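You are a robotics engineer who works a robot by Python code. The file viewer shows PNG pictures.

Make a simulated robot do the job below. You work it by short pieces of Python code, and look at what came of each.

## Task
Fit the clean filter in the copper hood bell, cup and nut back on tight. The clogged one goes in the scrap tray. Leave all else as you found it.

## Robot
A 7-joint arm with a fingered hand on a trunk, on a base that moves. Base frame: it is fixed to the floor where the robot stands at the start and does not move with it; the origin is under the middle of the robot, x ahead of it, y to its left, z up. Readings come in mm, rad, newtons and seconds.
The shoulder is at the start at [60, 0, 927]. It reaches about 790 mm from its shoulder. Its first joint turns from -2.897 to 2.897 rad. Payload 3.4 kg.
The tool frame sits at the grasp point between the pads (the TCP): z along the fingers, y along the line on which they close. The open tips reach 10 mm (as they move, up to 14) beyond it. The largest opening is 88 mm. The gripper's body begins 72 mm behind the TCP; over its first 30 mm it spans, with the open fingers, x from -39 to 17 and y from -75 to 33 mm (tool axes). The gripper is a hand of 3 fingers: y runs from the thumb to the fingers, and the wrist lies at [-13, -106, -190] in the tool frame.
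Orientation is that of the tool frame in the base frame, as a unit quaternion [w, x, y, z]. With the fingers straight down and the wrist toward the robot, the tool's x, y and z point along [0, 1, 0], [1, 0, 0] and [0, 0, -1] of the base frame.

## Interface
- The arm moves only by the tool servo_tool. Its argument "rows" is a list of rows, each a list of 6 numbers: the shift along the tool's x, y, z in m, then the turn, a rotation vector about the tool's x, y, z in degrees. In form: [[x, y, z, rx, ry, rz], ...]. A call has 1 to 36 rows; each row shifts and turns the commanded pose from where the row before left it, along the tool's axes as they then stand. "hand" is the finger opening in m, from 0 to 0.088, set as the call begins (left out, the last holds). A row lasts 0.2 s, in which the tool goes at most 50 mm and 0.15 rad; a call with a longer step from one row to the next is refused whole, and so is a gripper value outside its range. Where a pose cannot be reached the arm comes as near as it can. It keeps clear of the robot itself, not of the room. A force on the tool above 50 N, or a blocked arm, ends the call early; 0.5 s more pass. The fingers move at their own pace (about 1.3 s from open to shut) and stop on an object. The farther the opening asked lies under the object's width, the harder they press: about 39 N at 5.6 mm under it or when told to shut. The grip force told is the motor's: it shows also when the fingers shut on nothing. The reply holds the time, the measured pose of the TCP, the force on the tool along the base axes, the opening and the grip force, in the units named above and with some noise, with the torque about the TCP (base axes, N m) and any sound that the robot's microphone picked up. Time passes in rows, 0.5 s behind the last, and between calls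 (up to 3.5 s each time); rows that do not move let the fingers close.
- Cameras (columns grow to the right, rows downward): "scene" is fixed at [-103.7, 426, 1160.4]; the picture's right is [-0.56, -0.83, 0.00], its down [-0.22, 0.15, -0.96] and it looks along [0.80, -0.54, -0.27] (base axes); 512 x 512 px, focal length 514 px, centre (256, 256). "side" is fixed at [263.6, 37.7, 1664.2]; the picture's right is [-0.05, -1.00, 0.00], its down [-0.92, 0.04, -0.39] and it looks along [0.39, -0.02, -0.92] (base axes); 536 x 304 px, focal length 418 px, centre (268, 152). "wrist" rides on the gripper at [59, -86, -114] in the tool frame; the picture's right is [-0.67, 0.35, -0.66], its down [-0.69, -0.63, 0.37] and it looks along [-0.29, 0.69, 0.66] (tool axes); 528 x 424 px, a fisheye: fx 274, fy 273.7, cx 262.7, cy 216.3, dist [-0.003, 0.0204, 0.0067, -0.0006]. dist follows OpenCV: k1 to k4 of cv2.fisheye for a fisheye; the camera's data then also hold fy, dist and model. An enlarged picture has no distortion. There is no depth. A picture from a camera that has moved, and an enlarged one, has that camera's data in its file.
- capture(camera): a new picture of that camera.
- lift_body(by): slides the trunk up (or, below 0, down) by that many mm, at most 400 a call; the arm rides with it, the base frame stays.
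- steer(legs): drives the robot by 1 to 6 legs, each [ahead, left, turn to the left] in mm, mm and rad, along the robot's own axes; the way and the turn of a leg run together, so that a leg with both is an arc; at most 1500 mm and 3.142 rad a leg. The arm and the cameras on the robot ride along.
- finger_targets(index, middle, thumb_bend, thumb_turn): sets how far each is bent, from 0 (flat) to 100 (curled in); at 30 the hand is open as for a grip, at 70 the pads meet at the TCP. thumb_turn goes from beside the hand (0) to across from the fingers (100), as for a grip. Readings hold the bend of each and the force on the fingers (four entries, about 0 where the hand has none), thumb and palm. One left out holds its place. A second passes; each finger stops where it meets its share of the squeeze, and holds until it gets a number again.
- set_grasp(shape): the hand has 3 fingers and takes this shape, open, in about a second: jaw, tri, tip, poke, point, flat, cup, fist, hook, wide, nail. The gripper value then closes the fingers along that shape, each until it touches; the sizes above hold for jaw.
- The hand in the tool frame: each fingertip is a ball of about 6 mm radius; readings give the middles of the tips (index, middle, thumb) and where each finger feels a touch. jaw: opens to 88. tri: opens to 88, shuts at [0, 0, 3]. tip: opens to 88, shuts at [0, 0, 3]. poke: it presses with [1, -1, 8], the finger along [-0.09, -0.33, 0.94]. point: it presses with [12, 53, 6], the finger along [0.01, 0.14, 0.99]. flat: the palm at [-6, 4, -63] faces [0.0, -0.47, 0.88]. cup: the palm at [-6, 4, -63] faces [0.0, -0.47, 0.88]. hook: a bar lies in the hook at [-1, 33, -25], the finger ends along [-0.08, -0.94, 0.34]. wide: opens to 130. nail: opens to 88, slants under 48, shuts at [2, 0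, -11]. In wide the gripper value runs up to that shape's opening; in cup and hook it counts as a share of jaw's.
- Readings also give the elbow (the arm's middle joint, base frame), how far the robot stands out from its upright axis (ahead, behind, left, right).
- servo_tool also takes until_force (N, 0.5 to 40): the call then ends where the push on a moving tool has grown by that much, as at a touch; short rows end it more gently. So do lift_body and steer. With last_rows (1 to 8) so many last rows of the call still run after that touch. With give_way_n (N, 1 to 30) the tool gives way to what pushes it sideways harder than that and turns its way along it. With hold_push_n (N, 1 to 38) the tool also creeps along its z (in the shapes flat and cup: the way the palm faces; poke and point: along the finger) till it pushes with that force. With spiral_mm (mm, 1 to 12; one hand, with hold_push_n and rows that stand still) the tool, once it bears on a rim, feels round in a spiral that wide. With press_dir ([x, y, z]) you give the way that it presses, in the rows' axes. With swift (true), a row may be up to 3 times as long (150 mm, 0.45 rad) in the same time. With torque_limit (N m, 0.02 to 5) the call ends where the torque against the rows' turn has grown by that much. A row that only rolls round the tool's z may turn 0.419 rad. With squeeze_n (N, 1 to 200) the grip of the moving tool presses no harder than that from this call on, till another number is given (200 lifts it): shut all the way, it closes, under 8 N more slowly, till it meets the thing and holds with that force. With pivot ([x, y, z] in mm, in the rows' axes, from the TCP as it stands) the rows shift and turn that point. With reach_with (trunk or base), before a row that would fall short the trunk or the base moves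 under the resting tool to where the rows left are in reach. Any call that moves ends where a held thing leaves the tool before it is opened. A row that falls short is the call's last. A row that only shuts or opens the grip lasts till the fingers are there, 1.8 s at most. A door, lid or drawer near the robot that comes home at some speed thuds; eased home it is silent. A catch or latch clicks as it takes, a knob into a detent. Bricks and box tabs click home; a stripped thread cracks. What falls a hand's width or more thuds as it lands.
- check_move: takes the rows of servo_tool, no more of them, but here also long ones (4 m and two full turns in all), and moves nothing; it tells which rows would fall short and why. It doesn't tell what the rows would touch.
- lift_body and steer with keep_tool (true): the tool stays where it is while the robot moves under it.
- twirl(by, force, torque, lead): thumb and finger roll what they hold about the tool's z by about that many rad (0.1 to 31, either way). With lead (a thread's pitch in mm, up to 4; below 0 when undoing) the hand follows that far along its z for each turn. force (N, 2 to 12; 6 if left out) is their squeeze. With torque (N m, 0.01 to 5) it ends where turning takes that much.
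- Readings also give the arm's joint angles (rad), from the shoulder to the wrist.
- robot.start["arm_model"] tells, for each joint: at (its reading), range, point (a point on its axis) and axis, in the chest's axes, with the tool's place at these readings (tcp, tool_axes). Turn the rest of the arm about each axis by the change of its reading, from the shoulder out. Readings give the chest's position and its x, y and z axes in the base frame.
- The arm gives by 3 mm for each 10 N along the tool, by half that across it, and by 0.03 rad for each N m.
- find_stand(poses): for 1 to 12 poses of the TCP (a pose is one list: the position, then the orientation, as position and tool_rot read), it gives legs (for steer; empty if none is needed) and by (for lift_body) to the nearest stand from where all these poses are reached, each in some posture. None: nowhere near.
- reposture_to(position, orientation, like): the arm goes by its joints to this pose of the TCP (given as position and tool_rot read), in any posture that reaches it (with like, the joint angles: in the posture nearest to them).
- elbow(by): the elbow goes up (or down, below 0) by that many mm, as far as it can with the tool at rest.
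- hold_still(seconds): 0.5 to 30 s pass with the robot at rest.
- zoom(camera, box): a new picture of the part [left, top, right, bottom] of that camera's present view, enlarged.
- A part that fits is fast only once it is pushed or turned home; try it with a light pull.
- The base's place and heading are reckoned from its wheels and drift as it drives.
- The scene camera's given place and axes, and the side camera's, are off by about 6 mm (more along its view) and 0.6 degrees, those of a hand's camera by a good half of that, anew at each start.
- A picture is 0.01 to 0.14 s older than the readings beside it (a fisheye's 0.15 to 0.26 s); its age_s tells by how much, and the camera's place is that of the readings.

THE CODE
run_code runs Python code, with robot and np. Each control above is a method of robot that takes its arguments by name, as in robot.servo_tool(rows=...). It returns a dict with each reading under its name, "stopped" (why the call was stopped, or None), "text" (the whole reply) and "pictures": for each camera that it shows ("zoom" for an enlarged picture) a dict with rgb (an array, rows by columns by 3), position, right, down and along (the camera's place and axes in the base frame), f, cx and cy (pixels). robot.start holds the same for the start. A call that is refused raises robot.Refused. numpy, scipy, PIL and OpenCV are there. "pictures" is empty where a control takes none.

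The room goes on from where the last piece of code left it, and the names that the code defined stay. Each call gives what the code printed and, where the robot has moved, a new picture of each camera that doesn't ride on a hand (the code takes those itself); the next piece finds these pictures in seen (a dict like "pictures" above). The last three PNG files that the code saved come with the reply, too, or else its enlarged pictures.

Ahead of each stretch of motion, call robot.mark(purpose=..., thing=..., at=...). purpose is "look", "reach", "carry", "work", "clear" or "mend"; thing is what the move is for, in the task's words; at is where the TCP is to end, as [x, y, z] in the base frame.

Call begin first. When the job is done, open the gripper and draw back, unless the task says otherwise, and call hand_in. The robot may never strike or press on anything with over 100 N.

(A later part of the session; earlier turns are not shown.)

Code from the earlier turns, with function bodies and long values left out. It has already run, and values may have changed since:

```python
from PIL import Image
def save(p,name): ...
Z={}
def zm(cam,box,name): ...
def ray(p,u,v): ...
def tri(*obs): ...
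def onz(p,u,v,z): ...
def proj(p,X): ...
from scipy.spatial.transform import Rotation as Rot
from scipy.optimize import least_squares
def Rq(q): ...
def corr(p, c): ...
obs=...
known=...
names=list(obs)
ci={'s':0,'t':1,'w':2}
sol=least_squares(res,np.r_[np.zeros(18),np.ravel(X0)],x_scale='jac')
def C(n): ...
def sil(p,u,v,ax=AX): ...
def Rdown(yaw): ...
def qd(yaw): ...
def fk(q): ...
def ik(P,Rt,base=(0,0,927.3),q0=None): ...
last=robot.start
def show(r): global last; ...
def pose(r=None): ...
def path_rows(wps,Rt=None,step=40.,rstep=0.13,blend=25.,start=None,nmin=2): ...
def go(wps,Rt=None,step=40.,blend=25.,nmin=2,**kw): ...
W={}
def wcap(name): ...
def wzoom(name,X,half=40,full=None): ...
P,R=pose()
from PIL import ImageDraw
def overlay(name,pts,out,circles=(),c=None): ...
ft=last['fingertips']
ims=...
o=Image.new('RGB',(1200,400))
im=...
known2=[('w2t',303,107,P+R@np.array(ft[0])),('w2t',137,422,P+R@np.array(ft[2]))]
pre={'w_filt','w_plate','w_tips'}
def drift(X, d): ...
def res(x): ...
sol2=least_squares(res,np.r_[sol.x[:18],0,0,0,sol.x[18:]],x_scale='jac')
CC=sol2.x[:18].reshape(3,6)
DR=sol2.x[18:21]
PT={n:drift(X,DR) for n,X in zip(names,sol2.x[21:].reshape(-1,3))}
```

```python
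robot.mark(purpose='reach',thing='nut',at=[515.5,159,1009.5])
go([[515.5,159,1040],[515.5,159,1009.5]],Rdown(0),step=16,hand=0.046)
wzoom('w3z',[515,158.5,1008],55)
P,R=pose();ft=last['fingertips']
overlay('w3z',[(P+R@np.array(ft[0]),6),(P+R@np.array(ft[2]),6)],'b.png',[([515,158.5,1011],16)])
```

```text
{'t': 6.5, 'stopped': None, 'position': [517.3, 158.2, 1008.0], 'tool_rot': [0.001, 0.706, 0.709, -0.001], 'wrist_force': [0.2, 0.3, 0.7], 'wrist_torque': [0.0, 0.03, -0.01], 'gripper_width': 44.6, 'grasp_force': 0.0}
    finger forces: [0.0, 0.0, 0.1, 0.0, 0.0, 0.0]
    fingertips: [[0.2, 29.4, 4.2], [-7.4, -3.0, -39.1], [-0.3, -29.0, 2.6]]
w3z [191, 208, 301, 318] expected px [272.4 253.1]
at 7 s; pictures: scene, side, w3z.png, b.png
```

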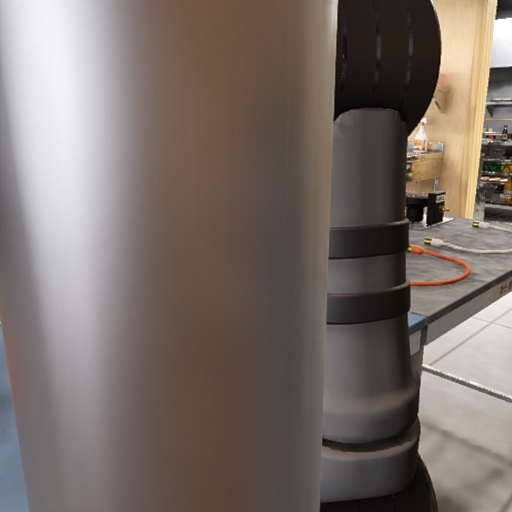

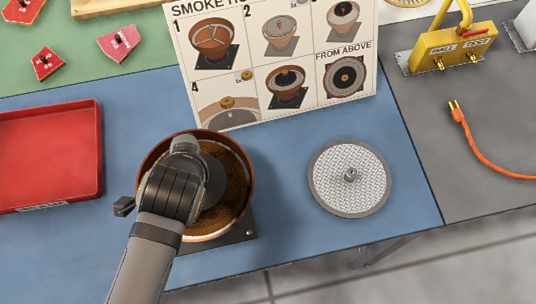

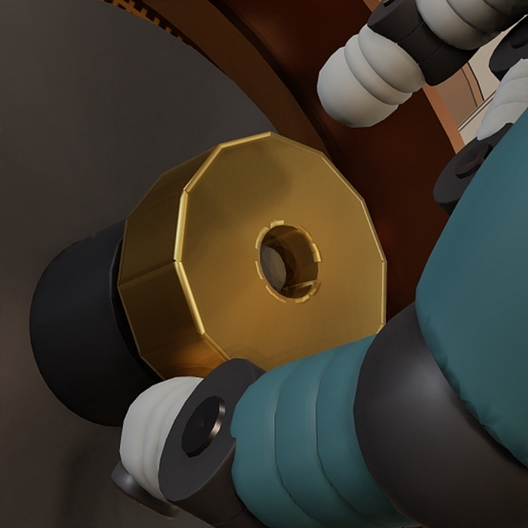

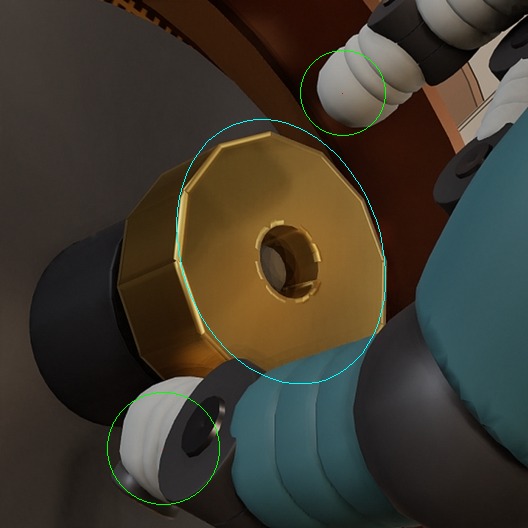

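```python
print(tri((C('w1'),224.5,36.5),(C('w2z'),267,220),(C('w3z'),288,262)))
for z in (1009,1010,1011,1012): print(onz(C('w3z'),288,262,z),onz(C('w2z'),267,220,z))
for i in range(4):
    r=robot.capture(camera='wrist');print(r.keys() if i==0 else '',r.get('position'),r.get('tool_rot'),r.get('t'),r['pictures']['wrist']['position'])
print(Z['w3z']['position'])
# nut corners
V=[(272,132),(224,143),(184,192),(177,262),(202,335),(326,153),(363,200),(385,262),(385,325)]
for z in (1009,1011):
    Q=np.array([onz(C('w3z'),*v,z)[:2] for v in V])
    s=least_squares(lambda c:np.linalg.norm(Q-c[:2],axis=1)-c[2],[515,158,16]);print(z,s.x.round(2),s.fun.round(1))
```

```text
(array([ 514.7,  157.8, 1010.6]), [0.9, 1.3, 1.0])
[ 514.9  156.6 1009. ] [ 515.8  158.5 1009. ]
[ 514.2  157.1 1010. ] [ 515.3  158.9 1010. ]
[ 513.4  157.6 1011. ] [ 514.7  159.2 1011. ]
[ 512.7  158.1 1012. ] [ 514.1  159.5 1012. ]
dict_keys(['stopped', 'text', 'taken', 'pictures']) None None None [ 430.8  218.9 1120.7]
 None None None [ 430.8  218.9 1120.7]
 None None None [ 430.8  218.9 1120.7]
 None None None [ 430.8  218.9 1120.7]
[ 430.8  218.9 1120.7]
1009 [515.15 156.48  16.51] [-0.1 -0.1  0.  -0.   0.1  0.3 -0.1 -0.2  0.1]
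1011 [513.64 157.48  16.2 ] [-0.  -0.2  0.   0.   0.   0.3 -0.1 -0.1  0.1]
at 7 s; pictures: none, as the robot has not moved
```

```python
robot.mark(purpose='reach',thing='nut',at=[514.6,157.6,1008.8])
r=show(robot.servo_tool(rows=[[-0.001,-0.0025,-0.0007,0,0,0]]+[[0]*6]*4,hand=0.0,squeeze_n=25))
wzoom('w4z',[515,158.5,1008],55)
```

```text
{'t': 8.7, 'stopped': None, 'position': [515.2, 158.0, 1008.9], 'tool_rot': [0.001, 0.704, 0.71, 0.001], 'wrist_force': [0.6, 1.5, -0.9], 'wrist_torque': [0.01, -0.02, 0.03], 'gripper_width': 24.1, 'grasp_force': 11.0}
    mean force: [0.64, 0.17, -0.18]
    finger forces: [9.8, 0.0, 0.0, 0.1, 9.4, 0.1]
    fingertips: [[0.5, 13.9, 2.6], [-6.9, -3.0, -47.1], [-0.1, -23.3, 1.4]]
    touch: [[0.9, 11.8, 3.3], -, [-1.2, -19.0, 1.2]]
w4z [189, 206, 299, 316] expected px [271.7 252.4]
at 9 s; pictures: scene, side, w4z.png
```

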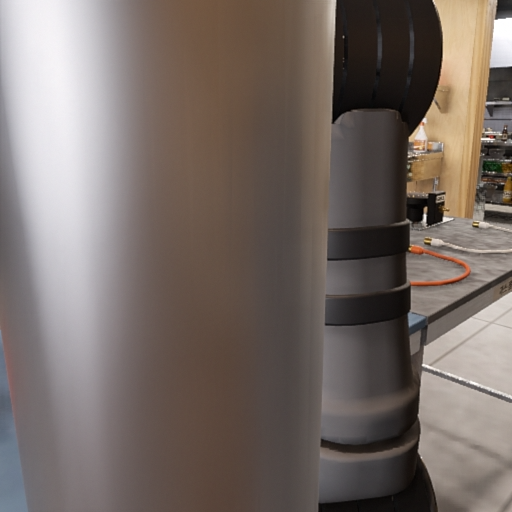

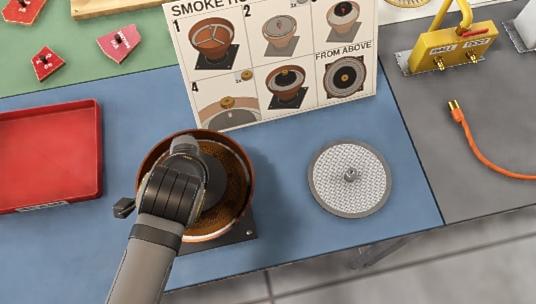

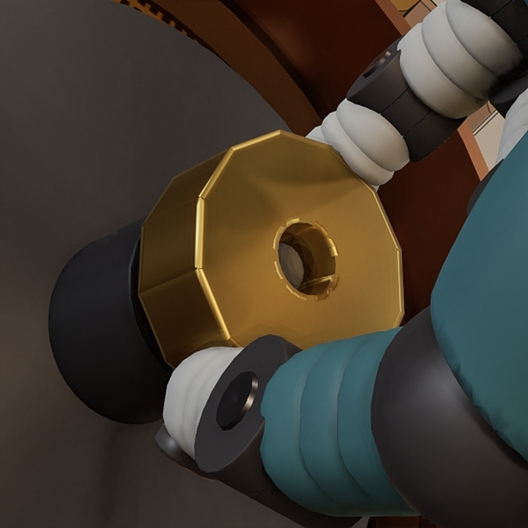

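```python
robot.mark(purpose='work',thing='nut',at=[512,158,1009])
r=show(robot.servo_tool(rows=[[0,0,0,0,0,-3]]*4,pivot=[0,-3.6,0],torque_limit=0.6))
wzoom('w5z',[515,158.5,1008],55)
def corners(name,V,z,guess=(512,158)):
    Q=np.array([onz(C(name),*v,z)[:2] for v in V])
    s=least_squares(lambda c:np.linalg.norm(Q-c[:2],axis=1)-c[2],[*guess,16])
    return s.x.round(2),np.degrees(np.arctan2(*(Q-s.x[:2]).T[::-1])).round(1)%30
print(corners('w3z',V,1013))
```

```text
{'t': 10.1, 'stopped': None, 'position': [514.3, 157.4, 1010.5], 'tool_rot': [0.001, 0.626, 0.78, -0.001], 'wrist_force': [0.0, 2.6, 0.5], 'wrist_torque': [0.0, 0.02, -0.01], 'gripper_width': 22.9, 'grasp_force': 24.7}
    finger forces: [20.5, 0.1, 0.0, 0.1, 20.7, 0.0]
    fingertips: [[0.5, 13.9, 2.6], [-6.4, -2.1, -48.7], [2.0, -21.9, 2.5]]
    touch: [[0.8, 10.6, 3.5], -, [0.6, -18.4, 2.3]]
w5z [189, 207, 299, 317] expected px [274.9 253.8]
(array([512.14, 158.5 ,  15.9 ]), array([ 9.7,  8.6, 11.4, 11. , 10.9,  8.5, 10.4, 10.3, 11. ]))
at 10 s; pictures: scene, side, w5z.png
```

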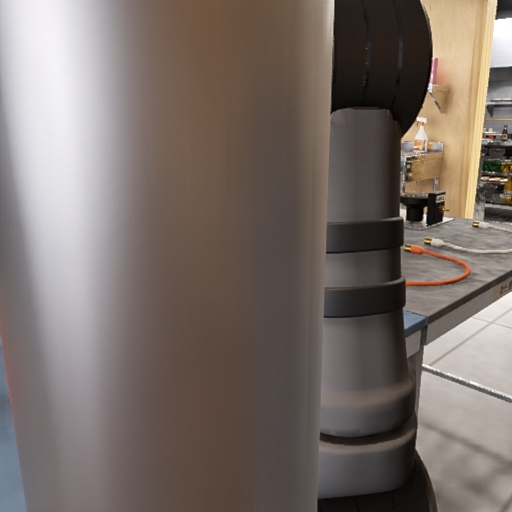

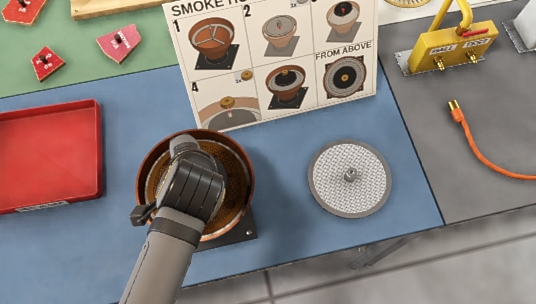

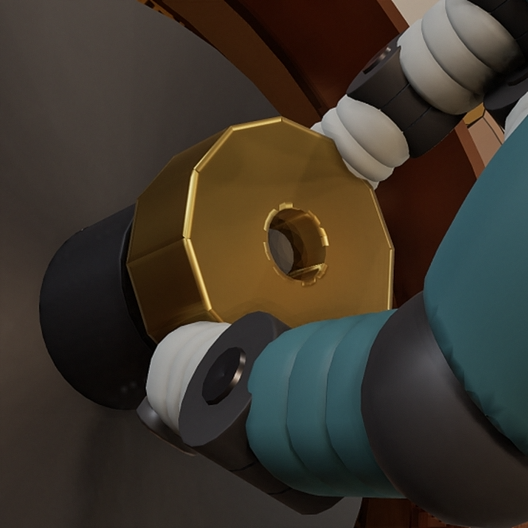

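```python
print(corners('w5z',[(281,118),(232,126),(193,171),(187,238),(213,310),(335,143),(375,190),(393,250)],1013))
print(corners('w4z',[(281,131),(235,146),(200,197),(199,268),(228,338),(333,149),(378,193),(402,253)],1013))
print(last['text'])
```

```text
(array([514.69, 158.95,  15.94]), array([21.8, 21.3, 23.2, 22. , 22.5, 19.1, 18.8, 20. ]))
(array([514.27, 156.25,  16.18]), array([15.3, 13.8, 15.4, 14.8, 14.6, 14.7, 13.4, 13.7]))
t: 10.1
position: [514.3, 157.4, 1010.5]
tool_rot: [0.001, 0.626, 0.78, -0.001]
wrist_force: [0.0, 2.6, 0.5]
wrist_torque: [0.0, 0.02, -0.01]
gripper_width: 22.9
grasp_force: 24.7
shape: tip
bend: [63.0, 100.0, 55.0, 99.0]
finger forces: [20.5, 0.1, 0.0, 0.1, 20.7, 0.0]
fingertips: [[0.5, 13.9, 2.6], [-6.4, -2.1, -48.7], [2.0, -21.9, 2.5]]
touch: [[0.8, 10.6, 3.5], -, [0.6, -18.4, 2.3]]
joint angles: [0.449, -0.023, 0.122, 1.665, 0.391, 0.963, -0.684]
elbow: [119.6, 225.9, 1186.6]
joints allow a turn about the tool's z of: [2.269, -1.396]
trunk travel left (down, up): [-400.0, 190.0]
robot x, y, heading: [30.2, 231.4, -0.002]
stands out: [522.0, 253.0, 274.0, 273.0]
chest position: [30.9, 233.1, 926.4]
chest axes: [[1.0, -0.0031, 0.0002], [0.0031, 1.0, -0.0007], [-0.0002, 0.0007, 1.0]]
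at 10 s; pictures: none, as the robot has not moved
```

```python
robot.mark(purpose='work',thing='nut',at=[511,157,1012])
r=show(robot.servo_tool(rows=[[0,0,0,0,0,0],[0.0004,-0.0035,0.0005,0,0,0]],hand=0.036))
r=show(robot.twirl(by=-6.28,lead=-1.25,force=8,torque=0.8))
wzoom('w6z',[512,158.5,1008],55)
```

```text
{'t': 11.9, 'stopped': None, 'position': [510.6, 157.3, 1009.7], 'tool_rot': [0.001, 0.626, 0.78, -0.001], 'wrist_force': [0.7, 1.1, 0.7], 'wrist_torque': [0.01, -0.03, -0.03], 'gripper_width': 35.3, 'grasp_force': 0.2}
    finger forces: [0.0, 0.0, 0.0, 0.0, 0.1, 0.0]
    fingertips: [[-0.5, 24.4, 4.5], [-6.7, -2.7, -40.0], [0.3, -25.1, 2.9]]
{'t': 53.9, 'stopped': None, 'position': [511.7, 161.2, 1012.0], 'tool_rot': [0.005, 0.044, 0.999, -0.01], 'wrist_force': [-0.2, 0.1, -0.6], 'wrist_torque': [0.02, 0.0, -0.02], 'gripper_width': 34.2, 'grasp_force': 0.0}
    mean force: [0.1, 0.43, -0.18]
    finger forces: [0.0, 0.0, 0.0, 0.0, 0.1, 0.0]
    fingertips: [[-0.5, 24.4, 4.5], [-7.2, -4.5, -39.9], [-0.8, -25.6, 1.3]]
    fingers rolled: -6.283
    strokes: 5
w6z [187, 208, 297, 318] expected px [275.4 250.9]
at 54 s; pictures: scene, side, w6z.png
```

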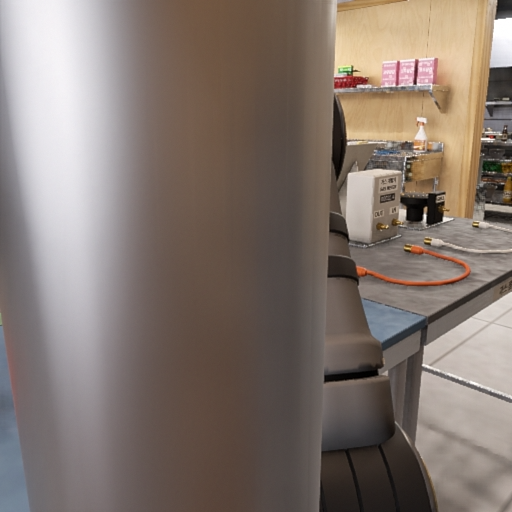

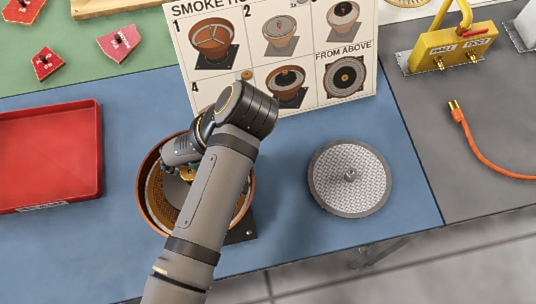

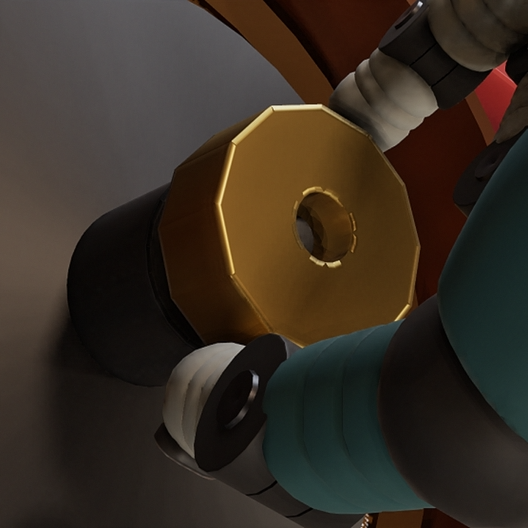

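```python
V6=[(272,106),(233,143),(218,204),(231,274),(270,334),(323,105),(372,134),(404,185),(420,247),(415,302)]
for z in (1011,1013,1015,1017): print(z,corners('w6z',V6,z)[0],onz(C('w6z'),326,227,z),'|',onz(C('w3z'),288,262,z),onz(C('w2z'),267,220,z))
print(last['text'])
wcap('w6')
zm('side',[160,150,220,200],'t6')
```

```text
1011 [515.61 163.83  16.5 ] [ 515.6  164.  1011. ] | [ 513.4  157.6 1011. ] [ 514.7  159.2 1011. ]
1013 [514.45 162.39  16.21] [ 514.5  162.5 1013. ] | [ 511.9  158.6 1013. ] [ 513.6  159.9 1013. ]
1015 [513.24 160.97  15.9 ] [ 513.3  161.1 1015. ] | [ 510.4  159.6 1015. ] [ 512.4  160.6 1015. ]
1017 [512.09 159.5   15.62] [ 512.1  159.6 1017. ] | [ 508.9  160.6 1017. ] [ 511.3  161.3 1017. ]
t: 53.9
position: [511.7, 161.2, 1012.0]
tool_rot: [0.005, 0.044, 0.999, -0.01]
wrist_force: [-0.2, 0.1, -0.6]
mean force: [0.1, 0.43, -0.18]
wrist_torque: [0.02, 0.0, -0.02]
gripper_width: 34.2
grasp_force: 0.0
shape: tip
bend: [53.0, 93.0, 54.0, 100.0]
finger forces: [0.0, 0.0, 0.0, 0.0, 0.1, 0.0]
fingertips: [[-0.5, 24.4, 4.5], [-7.2, -4.5, -39.9], [-0.8, -25.6, 1.3]]
joint angles: [0.417, 0.478, 0.045, 1.005, 0.597, 1.806, -1.765]
elbow: [230.7, 172.6, 1142.3]
trunk travel left (down, up): [-400.0, 190.0]
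robot x, y, heading: [30.2, 231.4, -0.002]
stands out: [530.0, 253.0, 274.0, 273.0]
chest position: [30.9, 232.7, 926.4]
chest axes: [[1.0, -0.0031, 0.0002], [0.0031, 1.0, -0.0003], [-0.0002, 0.0003, 1.0]]
fingers rolled: -6.283
strokes: 5
at 54 s; pictures: w6.png, t6.png
```

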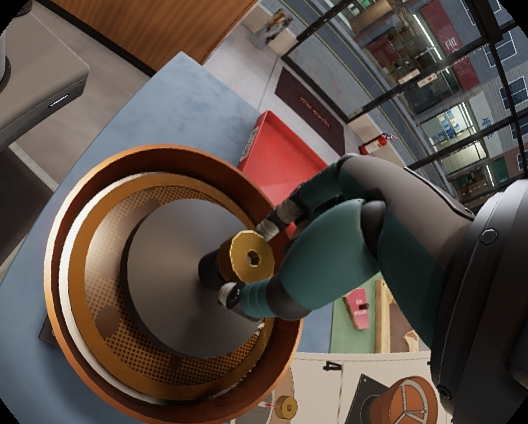

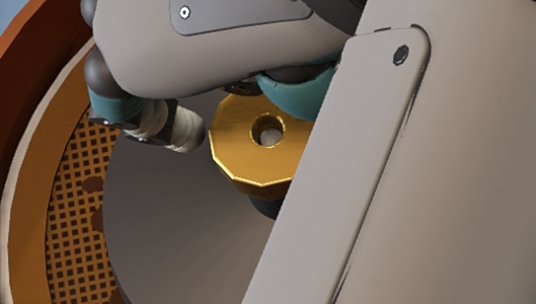

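```python
a=onz(C('t_nut'),245,101.5,1011);print(a)
for z in (1011,1012,1013,1014,1015): print(onz(C('t6'),267,130,z))
zm('side',[175,162,205,180],'t6b')
im=Image.fromarray(Z['t_nut']['rgb']).crop((190,50,300,160)).resize((550,550),Image.BICUBIC);im.save('a.png')
```

```text
[ 513.3  162.5 1011. ]
[ 513.9  162.9 1011. ]
[ 513.5  162.7 1012. ]
[ 513.1  162.5 1013. ]
[ 512.8  162.3 1014. ]
[ 512.4  162.2 1015. ]
at 54 s; pictures: t6b.png, a.png
```

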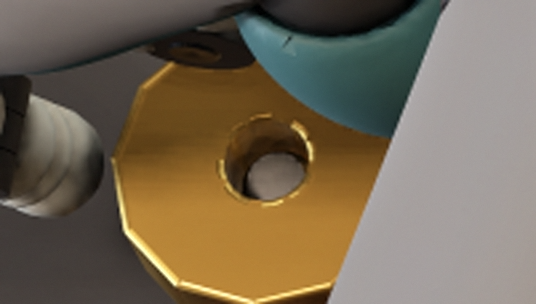

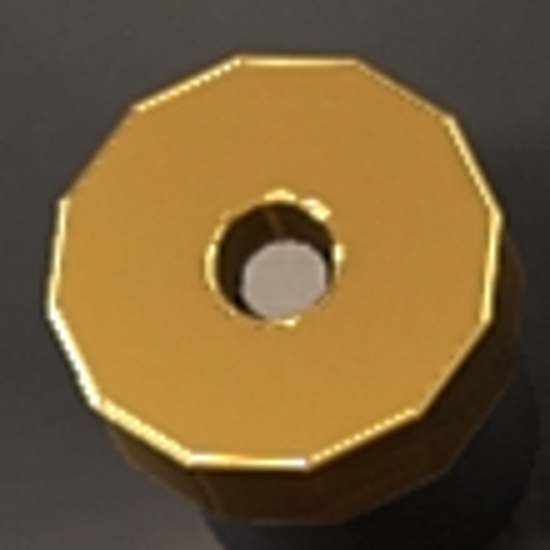

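```python
import time
robot.mark(purpose='work',thing='nut',at=[512,160,1015])
t0=time.time()
r=show(robot.twirl(by=-12.56,lead=-1.4,force=6));print(time.time()-t0)
wzoom('w7z',[512,160,1011],55)
zm('side',[175,162,205,180],'t7b')
```

```text
{'t': 127.2, 'stopped': None, 'position': [510.9, 161.7, 1014.6], 'tool_rot': [0.011, 0.139, 0.99, -0.004], 'wrist_force': [-0.5, 0.3, -0.2], 'wrist_torque': [0.0, -0.04, -0.02], 'gripper_width': 33.3, 'grasp_force': 0.0}
    mean force: [0.1, -0.27, 0.06]
    finger forces: [0.0, 0.0, 0.0, 0.0, 0.1, 0.0]
    fingertips: [[-0.1, 23.4, 3.7], [-6.6, -2.5, -40.3], [-0.3, -23.6, 1.9]]
    fingers rolled: -11.345
    strokes: 7
153.2965326309204
w7z [186, 207, 296, 317] expected px [272.3 251.8]
at 127 s; pictures: scene, side, w7z.png, t7b.png
```

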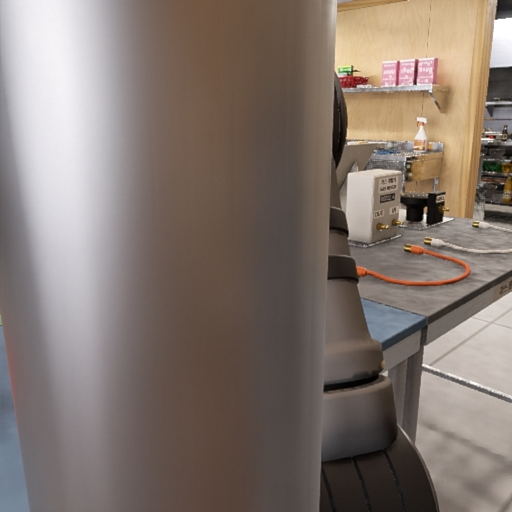

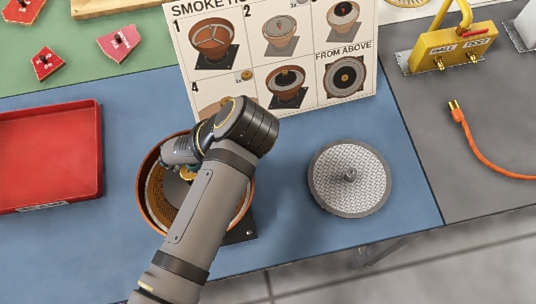

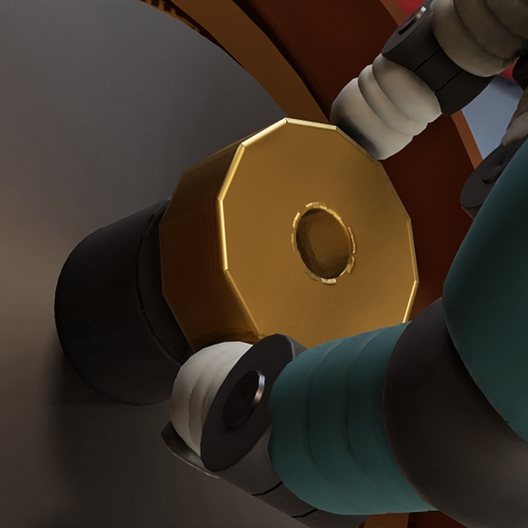

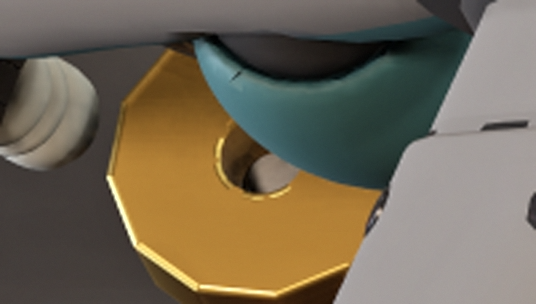

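```python
robot.mark(purpose='work',thing='nut',at=[512,160,1018])
r=show(robot.twirl(by=-31,lead=-1.25,force=6))
wzoom('w8z',[512,160,1014],55)
zm('side',[175,162,205,180],'t8b')
```

```text
{'t': 196.1, 'stopped': None, 'position': [509.2, 162.0, 1019.9], 'tool_rot': [0.019, 0.146, 0.989, -0.005], 'wrist_force': [0.2, 0.2, -0.1], 'wrist_torque': [-0.02, -0.01, 0.0], 'gripper_width': 33.2, 'grasp_force': 0.0}
    mean force: [-0.53, -0.09, 0.28]
    finger forces: [0.0, 0.0, 0.1, 0.0, 0.0, 0.0]
    fingertips: [[0.4, 22.6, 2.8], [-7.2, -4.4, -40.1], [0.1, -23.3, 2.2]]
    fingers rolled: -8.378
    strokes: 7
w8z [186, 211, 296, 321] expected px [272.4 252.4]
at 196 s; pictures: scene, side, w8z.png, t8b.png
```

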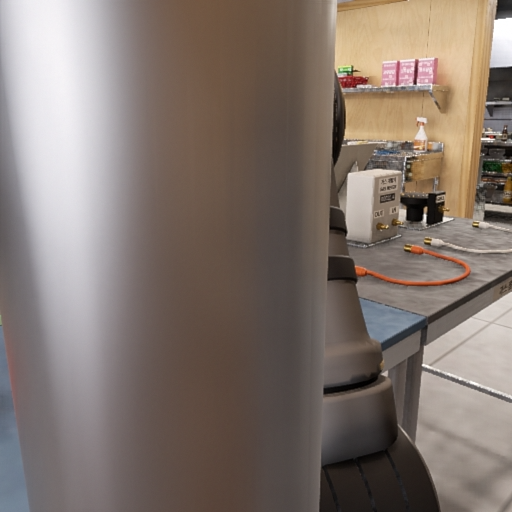

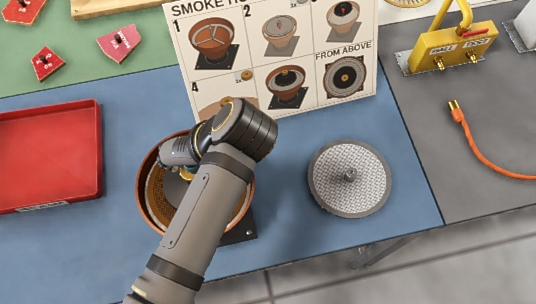

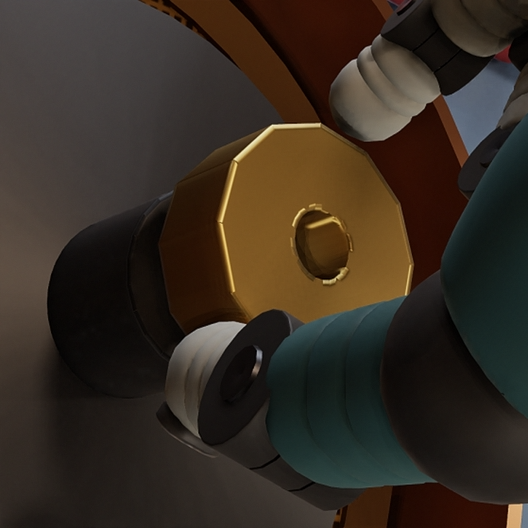

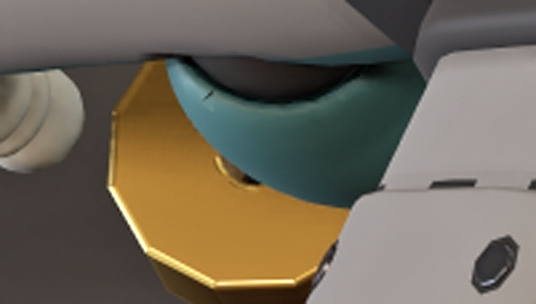

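```python
NV={'w2z':[(256,97),(206,112),(164,158),(151,222),(172,290),(223,335),(283,349),(333,326),(365,279),(372,217),(354,158),(312,113)],
'w3z':V,'w4z':[(281,131),(235,146),(200,197),(199,268),(228,338),(333,149),(378,193),(402,253)],
'w5z':[(281,118),(232,126),(193,171),(187,238),(213,310),(335,143),(375,190),(393,250)],
'w6z':V6,'w7z':[(288,119),(243,142),(219,198),(225,269),(335,126),(381,166),(410,222),(418,282)],
'w8z':[(275,125),(233,161),(220,222),(233,292),(322,124),(367,155),(400,205),(412,265)]}
def nutfit(name,Vs,Rn=16.1,c=None):
    p=corr(Z[name],CC[2] if c is None else c)
    def f(x):
        Q=np.array([ (lambda o,d:(o+d*(x[2]-o[2])/d[2])[:2])(*ray(p,*v)) for v in Vs])
        return np.linalg.norm(Q-x[:2],axis=1)-Rn
    s=least_squares(f,[512,160,1013]);return s.x
for n in NV:
    X=nutfit(n,NV[n]);P,R=W[n];print(n,X.round(1),'in tool',(R.T@(X-P)).round(1),'yaw',np.degrees(np.arctan2(R[1,1],R[0,1])).round(0),'tilt',R[:2,2].round(3))
```

```text
w2z [ 515.7  158.7 1009.8] in tool [ 1.3  5.  45.7] yaw -0.0 tilt [0. 0.]
w3z [ 513.1  157.8 1011.7] in tool [-0.3 -4.2 -3.7] yaw 0.0 tilt [ 0.    -0.003]
w4z [ 513.7  156.6 1013.7] in tool [-1.4 -1.4 -4.8] yaw 0.0 tilt [0.003 0.   ]
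w5z [ 515.5  158.6 1012.1] in tool [ 1.   1.4 -1.6] yaw 13.0 tilt [ 0.    -0.003]
w6z [ 514.   161.8 1013.8] in tool [-2.3  0.8 -1.7] yaw 85.0 tilt [ 0.009 -0.02 ]
w7z [ 516.4  162.2 1015.1] in tool [-5.2  2.  -0.4] yaw 74.0 tilt [ 0.021 -0.011]
w8z [ 516.7  162.5 1017.5] in tool [-6.9  2.7  2.6] yaw 73.0 tilt [ 0.036 -0.015]
at 196 s; pictures: none, as the robot has not moved
```

```python
rise={'w2z':0,'w3z':0,'w4z':0,'w5z':0,'w6z':1.3,'w7z':3.4,'w8z':5.2}
nn=list(NV)
tipobs=[('w2t',303,107,known2[0][3]),('w2t',137,422,known2[1][3])]
def f(x):
    c=x[:6];N=x[6:9];Rn=x[9];E=x[10:].reshape(-1,3);r=[]
    for i,n in enumerate(nn):
        p=corr(Z[n],c);X=N+[0,0,rise[n]]+E[i]
        Q=np.array([ (lambda o,d:(o+d*(X[2]-o[2])/d[2])[:2])(*ray(p,*v)) for v in NV[n]])
        r+=list((np.linalg.norm(Q-X[:2],axis=1)-Rn)/0.25)
        r+=list(E[i]/0.8)
    r+=list(c[:3]/2.5)+list(c[3:]/0.004)
    P,R=W['w4z'];r.append(((R.T@(N-P))[1]+3.6)/0.8)
    P,R=W['w5z'];r.append(((R.T@(N-P))[1]+3.9)/0.8)
    for k,u,v,Xk in tipobs+known[3:]:
        p=corr(Z[k],c);d=np.linalg.norm(Xk-p['position']);r+=list((proj(p,Xk)-[u,v])*d/p['f']/1.5)
    p=corr(Z['w1'],c);d=np.linalg.norm(N-p['position']);r+=list((proj(p,N)-[224.5,36.5])*d/p['f']/1.2)
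    return np.array(r)
s=least_squares(f,np.r_[CC[2],512,159,1012,16.1,np.zeros(3*len(nn))],x_scale='jac')
print(s.x[:6].round(4),s.x[6:10].round(2));print(s.x[10:].reshape(-1,3).round(1));print(s.fun[-18:].round(1))
cw=s.x[:6];NUT=s.x[6:9]
for n in nn:
    P,R=W[n];print(n,(R.T@(NUT+[0,0,rise[n]]-P)).round(1))
```

```text
[ 3.8021e+00  3.1697e+00 -4.5980e-01  1.0000e-04  2.0000e-04 -3.6000e-03] [ 511.55  160.14 1015.42   15.71]
[[ 0.8  1.9 -0.6]
 [-1.   0.4 -0.6]
 [-0.1 -0.9  0.9]
 [ 0.4  0.7  0.1]
 [-0.5 -0.6  0.1]
 [ 0.9 -0.1  0. ]
 [ 1.1  0.3  0.6]]
[ 1.5  1.3 -0.2  0.   0.1 -0.9 -0.   2.3  0.4  1.3  0.3  0.2 -0.1  1.3
  1.4 -1.2 -0.9 -2.2]
w2z [ 2.7  0.8 40.1]
w3z [ 1.9 -5.7 -7.4]
w4z [ 2.2 -3.6 -6.5]
w5z [ 3.3 -2.1 -4.9]
w6z [ 0.  -1.2 -4.7]
w7z [-1.1 -1.3 -4.2]
w8z [-2.8 -1.1 -0.6]
at 196 s; pictures: none, as the robot has not moved
```

```python
def yaw_of(R): return float(np.degrees(np.arctan2(R[1,1],R[0,1])))
def turn_rows(P1,yaw1,deg=16.,start=None):
    P,R=start or pose();y0=yaw_of(R);n=int(np.ceil(abs(yaw1-y0)/deg))+1
    w=np.ones(n);w[0]=w[-1]=.5;f=np.cumsum(w)/w.sum()
    tilt=Rot.from_matrix(Rdown(y0).T@R).as_rotvec();rows=[];Pc,Rc=P,R
    for fi in f:
        Pn=P+(np.array(P1,float)-P)*fi;Rn=Rdown(y0+(yaw1-y0)*fi)@Rot.from_rotvec(tilt*(1-fi)).as_matrix()
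        rows.append([float(v) for v in np.r_[Rc.T@(Pn-Pc)/1000,np.degrees(Rot.from_matrix(Rc.T@Rn).as_rotvec())]]);Pc,Rc=Pn,Rn
    return rows
rows=turn_rows([511.6,160,1015.8],-85)
print(robot.check_move(rows=rows)['text'])
def touchmid(r=None):
    r=r or last;t=[x for x in r['touch'] if x is not None and np.ndim(x)==1] if 'touch' in r else []
    return t
print(last.keys())
```

```text
every row is in reach
fingertips at the last pose, as now bent (base frame): [[514.0, 138.0, 1012.0], [505.0, 164.0, 1055.0], [510.0, 184.0, 1012.0]]
dict_keys(['stopped', 'text', 't', 'position', 'tool_rot', 'wrist_force', 'mean force', 'wrist_torque', 'gripper_width', 'grasp_force', 'shape', 'bend', 'finger forces', 'fingertips', 'joint angles', 'elbow', 'trunk travel left (down, up)', 'robot x, y, heading', 'stands out', 'chest position', 'chest axes', 'fingers rolled', 'strokes', 'pictures'])
at 196 s; pictures: scene, side
```

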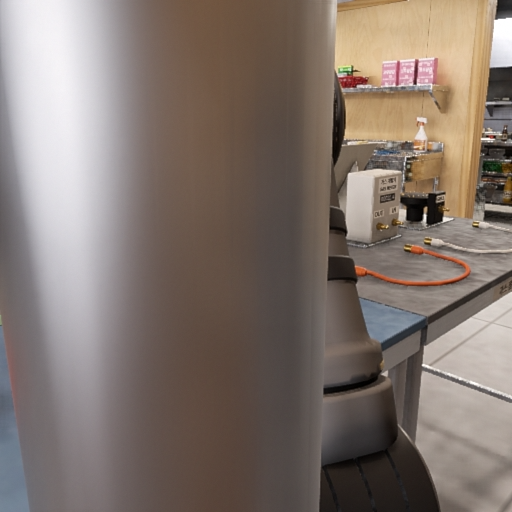

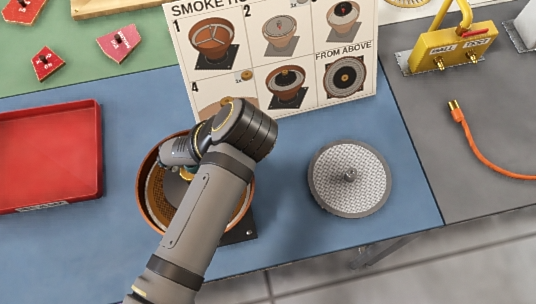

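```python
robot.mark(purpose='work',thing='nut',at=[511.6,160,1015.8])
r=show(robot.servo_tool(rows=rows,hand=0.046))
wzoom('w9z',[512,160,1014],55)
r=show(robot.servo_tool(rows=[[0]*6]*2,hand=0.0,squeeze_n=10))
print(r['touch'],r['joint angles'])
wzoom('w10z',[512,160,1014],55)
```

```text
{'t': 198.9, 'stopped': None, 'position': [512.6, 161.3, 1015.4], 'tool_rot': [0.001, 0.999, 0.044, 0.004], 'wrist_force': [-0.2, 0.2, -0.4], 'wrist_torque': [0.03, -0.02, -0.01], 'gripper_width': 43.9, 'grasp_force': 0.0}
    finger forces: [0.0, 0.0, 0.1, 0.0, 0.0, 0.1]
    fingertips: [[-0.1, 28.6, 2.6], [-7.2, -4.4, -40.1], [0.1, -28.8, 2.7]]
w9z [189, 204, 299, 314] expected px [274.  253.6]
{'t': 200.5, 'stopped': None, 'position': [512.6, 161.5, 1015.2], 'tool_rot': [0.001, 0.999, 0.045, 0.004], 'wrist_force': [-0.4, -0.3, 0.3], 'wrist_torque': [0.04, 0.0, 0.02], 'gripper_width': 23.6, 'grasp_force': 9.8}
    mean force: [0.16, -0.07, 0.12]
    finger forces: [10.0, 0.1, 0.0, 0.0, 10.1, 0.0]
    fingertips: [[0.9, 18.1, 2.8], [-6.9, -2.9, -44.6], [-0.5, -18.4, 2.5]]
    touch: [[-0.2, 15.1, 3.0], -, [0.2, -13.8, 2.9]]
[[-0.2, 15.1, 3.0], None, [0.2, -13.8, 2.9]] [-0.014, 0.209, 0.084, 1.377, -0.665, 1.557, 1.587]
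w10z [190, 204, 300, 314] expected px [270.9 252.2]
at 201 s; pictures: scene, side, w9z.png, w10z.png
```

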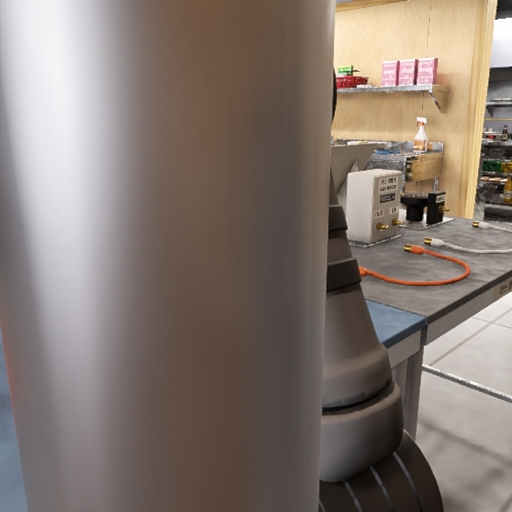

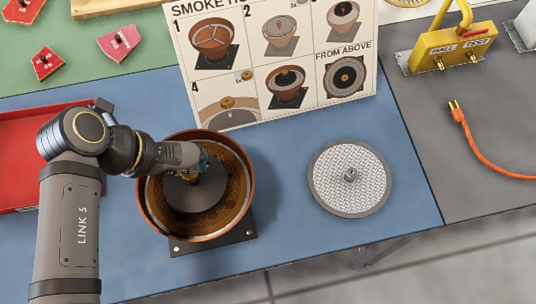

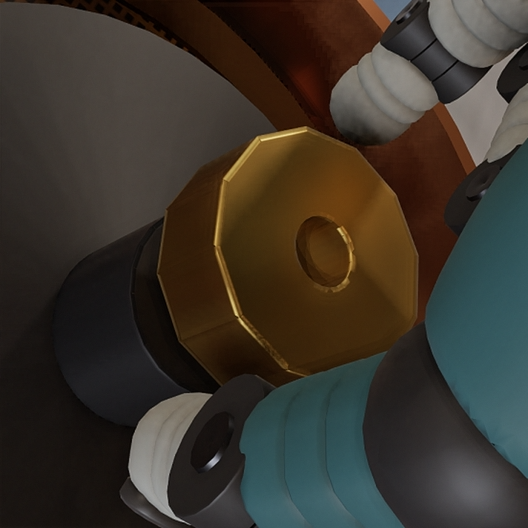

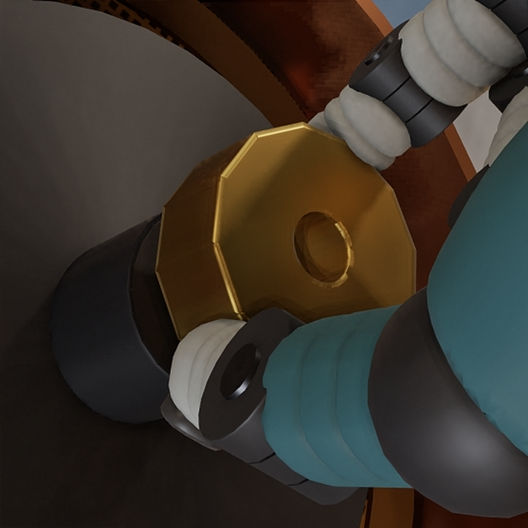

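```python
NV['w9z']=[(305,128),(258,137),(223,181),(215,247),(237,317),(288,371),(356,148),(394,193),(418,254),(416,317)];rise['w9z']=5.2
nn=list(NV)
s=least_squares(f,np.r_[CC[2],512,159,1012,16.1,np.zeros(3*len(nn))],x_scale='jac')
print(s.x[:6].round(4),s.x[6:10].round(2));print(s.x[10:].reshape(-1,3).round(1))
cw=s.x[:6];NUT=s.x[6:9]
robot.mark(purpose='work',thing='nut',at=[512,161,1017])
rows=turn_rows([512.2,161.3,1017.2],75,deg=14)
r=show(robot.servo_tool(rows=rows+[[0]*6]*2))
wzoom('w11z',[512,160,1014],55)
```

```text
[ 3.7773e+00  2.8986e+00 -4.8000e-01 -3.0000e-04 -2.0000e-04 -3.9000e-03] [ 511.47  160.37 1015.56   15.73]
[[ 0.9  1.8 -0.7]
 [-0.9  0.4 -0.7]
 [ 0.  -1.   0.9]
 [ 0.5  0.6  0.1]
 [-0.6 -0.7 -0.1]
 [ 0.9 -0.2 -0.1]
 [ 1.   0.2  0.4]
 [-0.3  0.3  0.9]]
{'t': 204.3, 'stopped': None, 'position': [512.0, 160.6, 1017.2], 'tool_rot': [-0.003, 0.133, 0.991, 0.002], 'wrist_force': [-0.9, -1.0, 0.5], 'wrist_torque': [0.01, 0.02, 0.0], 'gripper_width': 22.9, 'grasp_force': 9.4}
    mean force: [-1.03, -0.26, -0.02]
    finger forces: [10.1, 0.0, 0.1, 0.0, 10.6, 0.0]
    fingertips: [[-0.3, 18.0, 2.9], [-6.7, -2.8, -49.3], [1.6, -19.2, 2.7]]
    touch: [[0.0, 15.5, 3.0], -, [0.5, -15.7, 2.7]]
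w11z [186, 208, 296, 318] expected px [276.6 252.4]
at 204 s; pictures: scene, side, w11z.png
```

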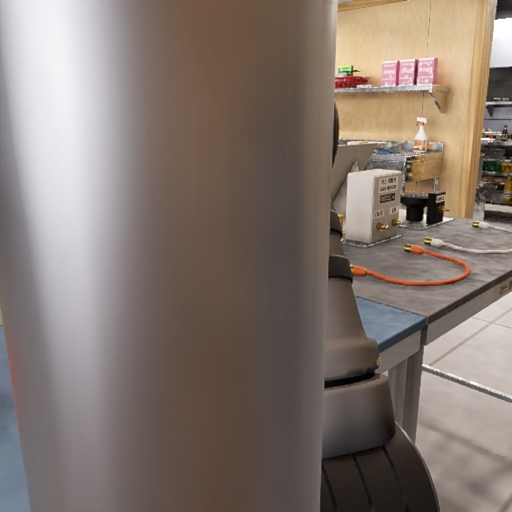

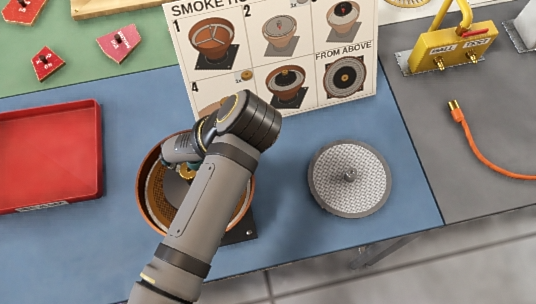

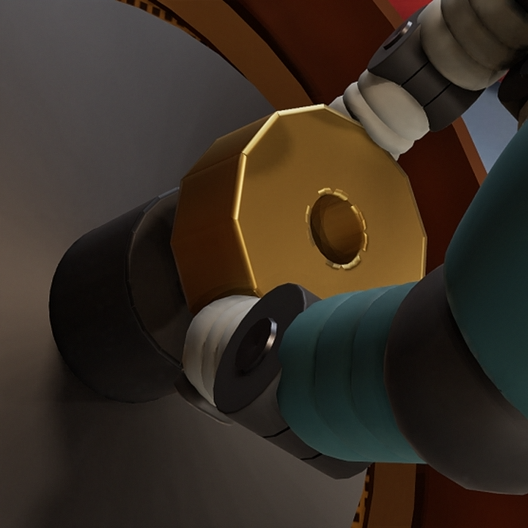

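```python
robot.mark(purpose='work',thing='nut',at=[512,160.6,1029])
r=show(robot.servo_tool(rows=[[0,0,-0.002,0,0,0]]*6,until_force=3.5))
wzoom('w12z',[512,160,1018],60)
```

```text
{'t': 205.9, 'stopped': None, 'position': [511.6, 160.7, 1029.6], 'tool_rot': [-0.003, 0.134, 0.991, 0.002], 'wrist_force': [-0.8, -0.4, -0.8], 'wrist_torque': [0.01, 0.0, 0.0], 'gripper_width': 22.9, 'grasp_force': 9.7}
    finger forces: [10.1, 0.0, 0.0, 0.0, 10.2, 0.0]
    fingertips: [[-0.3, 18.0, 2.9], [-6.7, -2.8, -49.3], [1.6, -19.2, 2.7]]
    touch: [[-0.6, 14.7, 3.5], -, [0.8, -15.0, 3.5]]
w12z [172, 207, 292, 327] expected px [280.4 247.1]
at 206 s; pictures: scene, side, w12z.png
```

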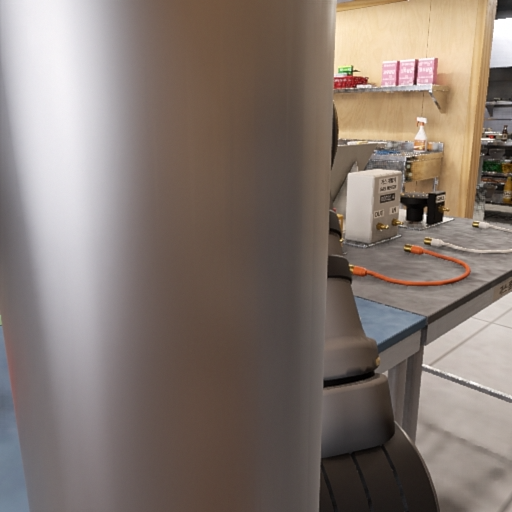

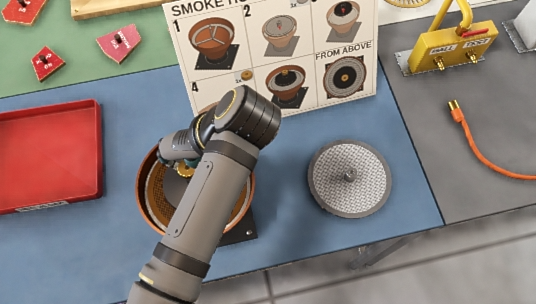

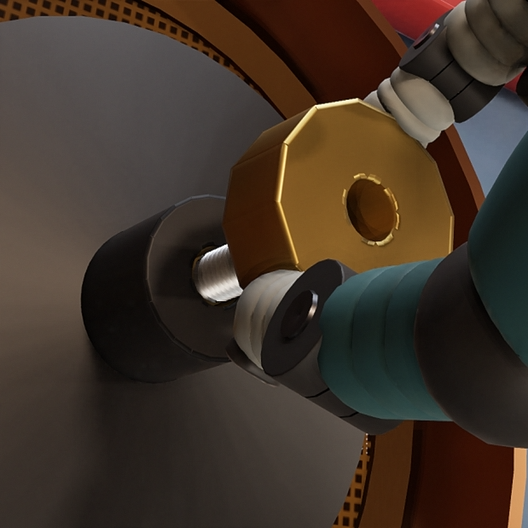

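```python
CC[2]=cw
rows=path_rows([[511,161,1055],[438,328,1040],[438,328,835]],Rdown(10),step=36,blend=45)
print(len(rows),robot.check_move(rows=rows)['text'])
robot.mark(purpose='carry',thing='nut',at=[438,328,815])
r=show(robot.servo_tool(rows=rows));print(r['joint angles'])
wcap('w13');wzoom('w13z',[438,328,825],60)
```

```text
13 every row is in reach
fingertips at the last pose, as now bent (base frame): [[455.0, 330.0, 831.0], [437.0, 320.0, 883.0], [419.0, 325.0, 831.0]]
{'t': 209.0, 'stopped': None, 'position': [438.1, 326.9, 832.7], 'tool_rot': [-0.001, 0.642, 0.767, -0.003], 'wrist_force': [-0.2, 0.3, -1.1], 'wrist_torque': [0.05, -0.01, 0.0], 'gripper_width': 22.8, 'grasp_force': 9.7}
    finger forces: [9.9, 0.0, 0.0, 0.0, 10.1, 0.0]
    fingertips: [[-0.3, 18.0, 2.9], [-7.7, -1.8, -50.5], [1.6, -19.2, 2.7]]
    touch: [[-0.2, 14.4, 3.2], -, [1.2, -15.0, 3.1]]
[0.215, -0.19, 0.447, 2.412, 0.143, 0.265, -0.054]
w13z [178, 201, 298, 321] expected px [275.3 249. ]
at 209 s; pictures: scene, side, w13.png, w13z.png
```

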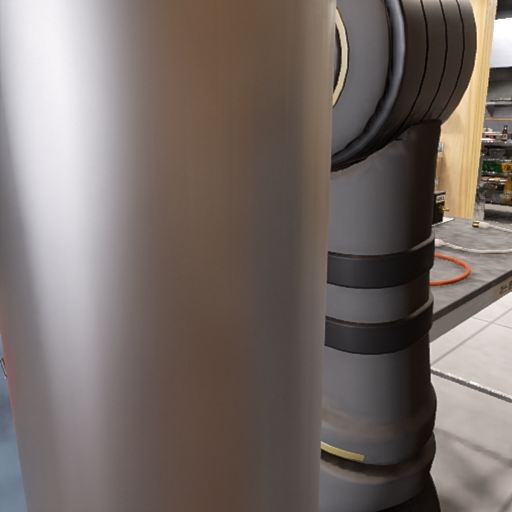

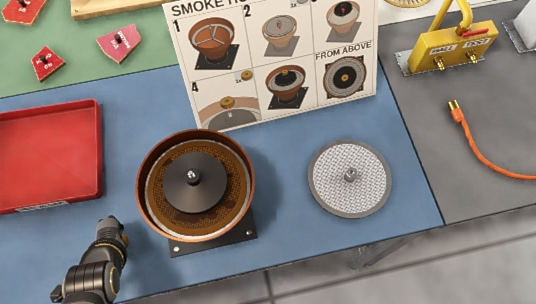

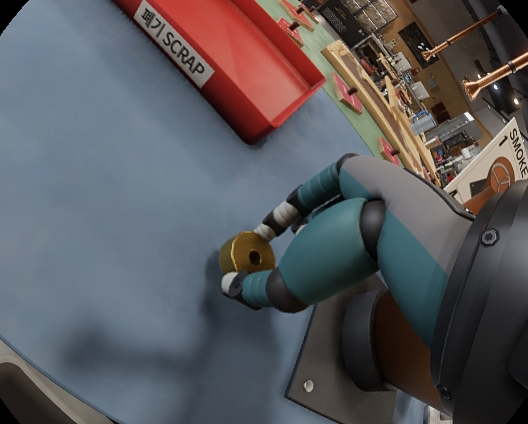

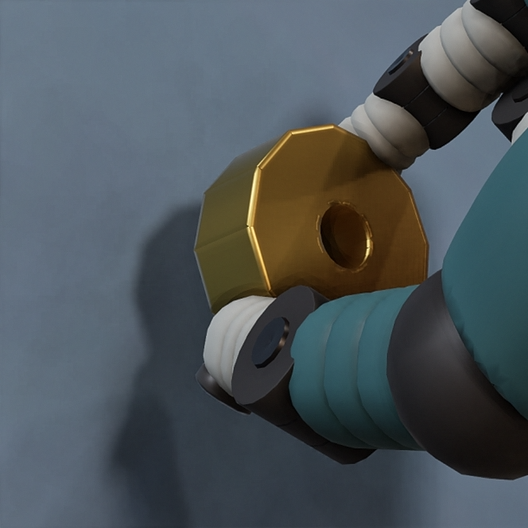

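```python
def nutpose(name,top,bot,X0,Rn=15.75,H=11.7):
    p=C(name);best=None
    for ph in (0,10,20):
        def g(x):
            Rm=Rot.from_rotvec([x[3],x[4],0]).as_matrix();a=np.radians(np.arange(12)*30)+x[5]
            r=[]
            for pts,h in ((top,0),(bot,-H)):
                U=np.array([proj(p,x[:3]+Rm@[Rn*np.cos(t),Rn*np.sin(t),h]) for t in a])
                for v in pts:
                    d=U-v;r+=list(d[np.argmin(np.linalg.norm(d,axis=1))])
            return np.array(r)
        s=least_squares(g,[*X0,0,0,np.radians(ph)])
        if best is None or s.cost<best.cost: best=s
    x=best.x;P,R=W[name];ax=Rot.from_rotvec([x[3],x[4],0]).apply([0,0,1])
    print(name,'top',x[:3].round(1),'tool',(R.T@(x[:3]-P)).round(1),'axis',ax.round(3),'axis in tool',(R.T@ax).round(3),'rms',np.sqrt(np.mean(best.fun**2)).round(1))
    return x[:3],ax
nutpose('w13z',[(335,126),(290,131),(257,168),(250,227),(268,284),(411,192),(428,247)],[(206,192),(195,249),(212,310)],onz(C('w13z'),346,236,838))
nutpose('w12z',[(359,99),(316,104),(286,145),(278,202),(297,260),(434,166),(453,221)],[(234,167),(224,224)],onz(C('w12z'),372,209,1035))
nutpose('w9z',NV['w9z'],[(166,209),(157,275),(180,343)],onz(C('w9z'),325,254,1020))
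nutpose('w3z',NV['w3z'],[(127,222),(118,290),(141,358),(163,176)],onz(C('w3z'),288,262,1014))
zm('side',[170,155,220,195],'t_stud')
```

```text
w13z top [438.4 325.7 837.9] tool [-1.2  0.  -5.2] axis [ 0.023 -0.003  1.   ] axis in tool [-0.01   0.016 -1.   ] rms 1.3
w12z top [ 512.8  162.1 1035.1] tool [-0.8  1.7 -5.5] axis [0.032 0.013 0.999] axis in tool [-0.021  0.024 -0.999] rms 1.5
w9z top [ 511.3  160.9 1021.9] tool [-1.3  0.3 -6.5] axis [-0.002  0.003  1.   ] axis in tool [ 0.007 -0.001 -1.   ] rms 1.0
w3z top [ 509.9  160.9 1015.6] tool [ 2.7 -7.4 -7.6] axis [ 0.005 -0.003  1.   ] axis in tool [-0.006  0.005 -1.   ] rms 1.5
at 209 s; pictures: t_stud.png
```

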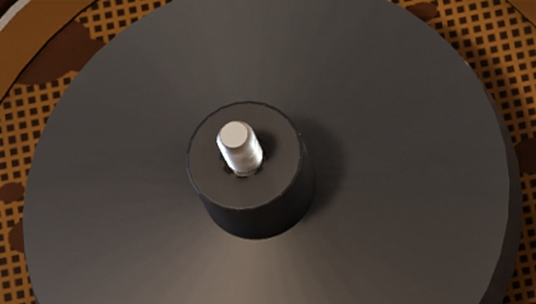

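```python
robot.mark(purpose='carry',thing='nut',at=[438,327,815])
r=show(robot.servo_tool(rows=[[0,0,0.004,0,0,0]]*2+[[0,0,0.002,0,0,0]]*10,until_force=2.5))
wzoom('w14z',[438,328,812],60)
```

```text
{'t': 211.4, 'stopped': "stopped in row 9: the force on the tool changed by as much as was asked; the commanded pose now lies on the row's line, as far along as the tool got", 'position': [436.7, 328.1, 814.0], 'tool_rot': [0.0, 0.642, 0.767, -0.003], 'wrist_force': [-0.3, 0.4, 0.6], 'wrist_torque': [0.04, -0.03, 0.0], 'gripper_width': 22.8, 'grasp_force': 10.0}
    finger forces: [10.1, 0.0, 0.0, 0.0, 10.9, 0.1]
    fingertips: [[-0.3, 18.0, 2.9], [-7.7, -1.8, -50.5], [1.6, -19.2, 2.7]]
    touch: [[-0.5, 14.3, 3.0], -, [0.8, -15.2, 3.2]]
    stopped in row 9: the force on the tool changed by as much as was asked; the commanded pose now lies on the row's line, as far along as the tool got
w14z [185, 200, 305, 320] expected px [272.8 250.8]
at 211 s; pictures: scene, side, w14z.png
```

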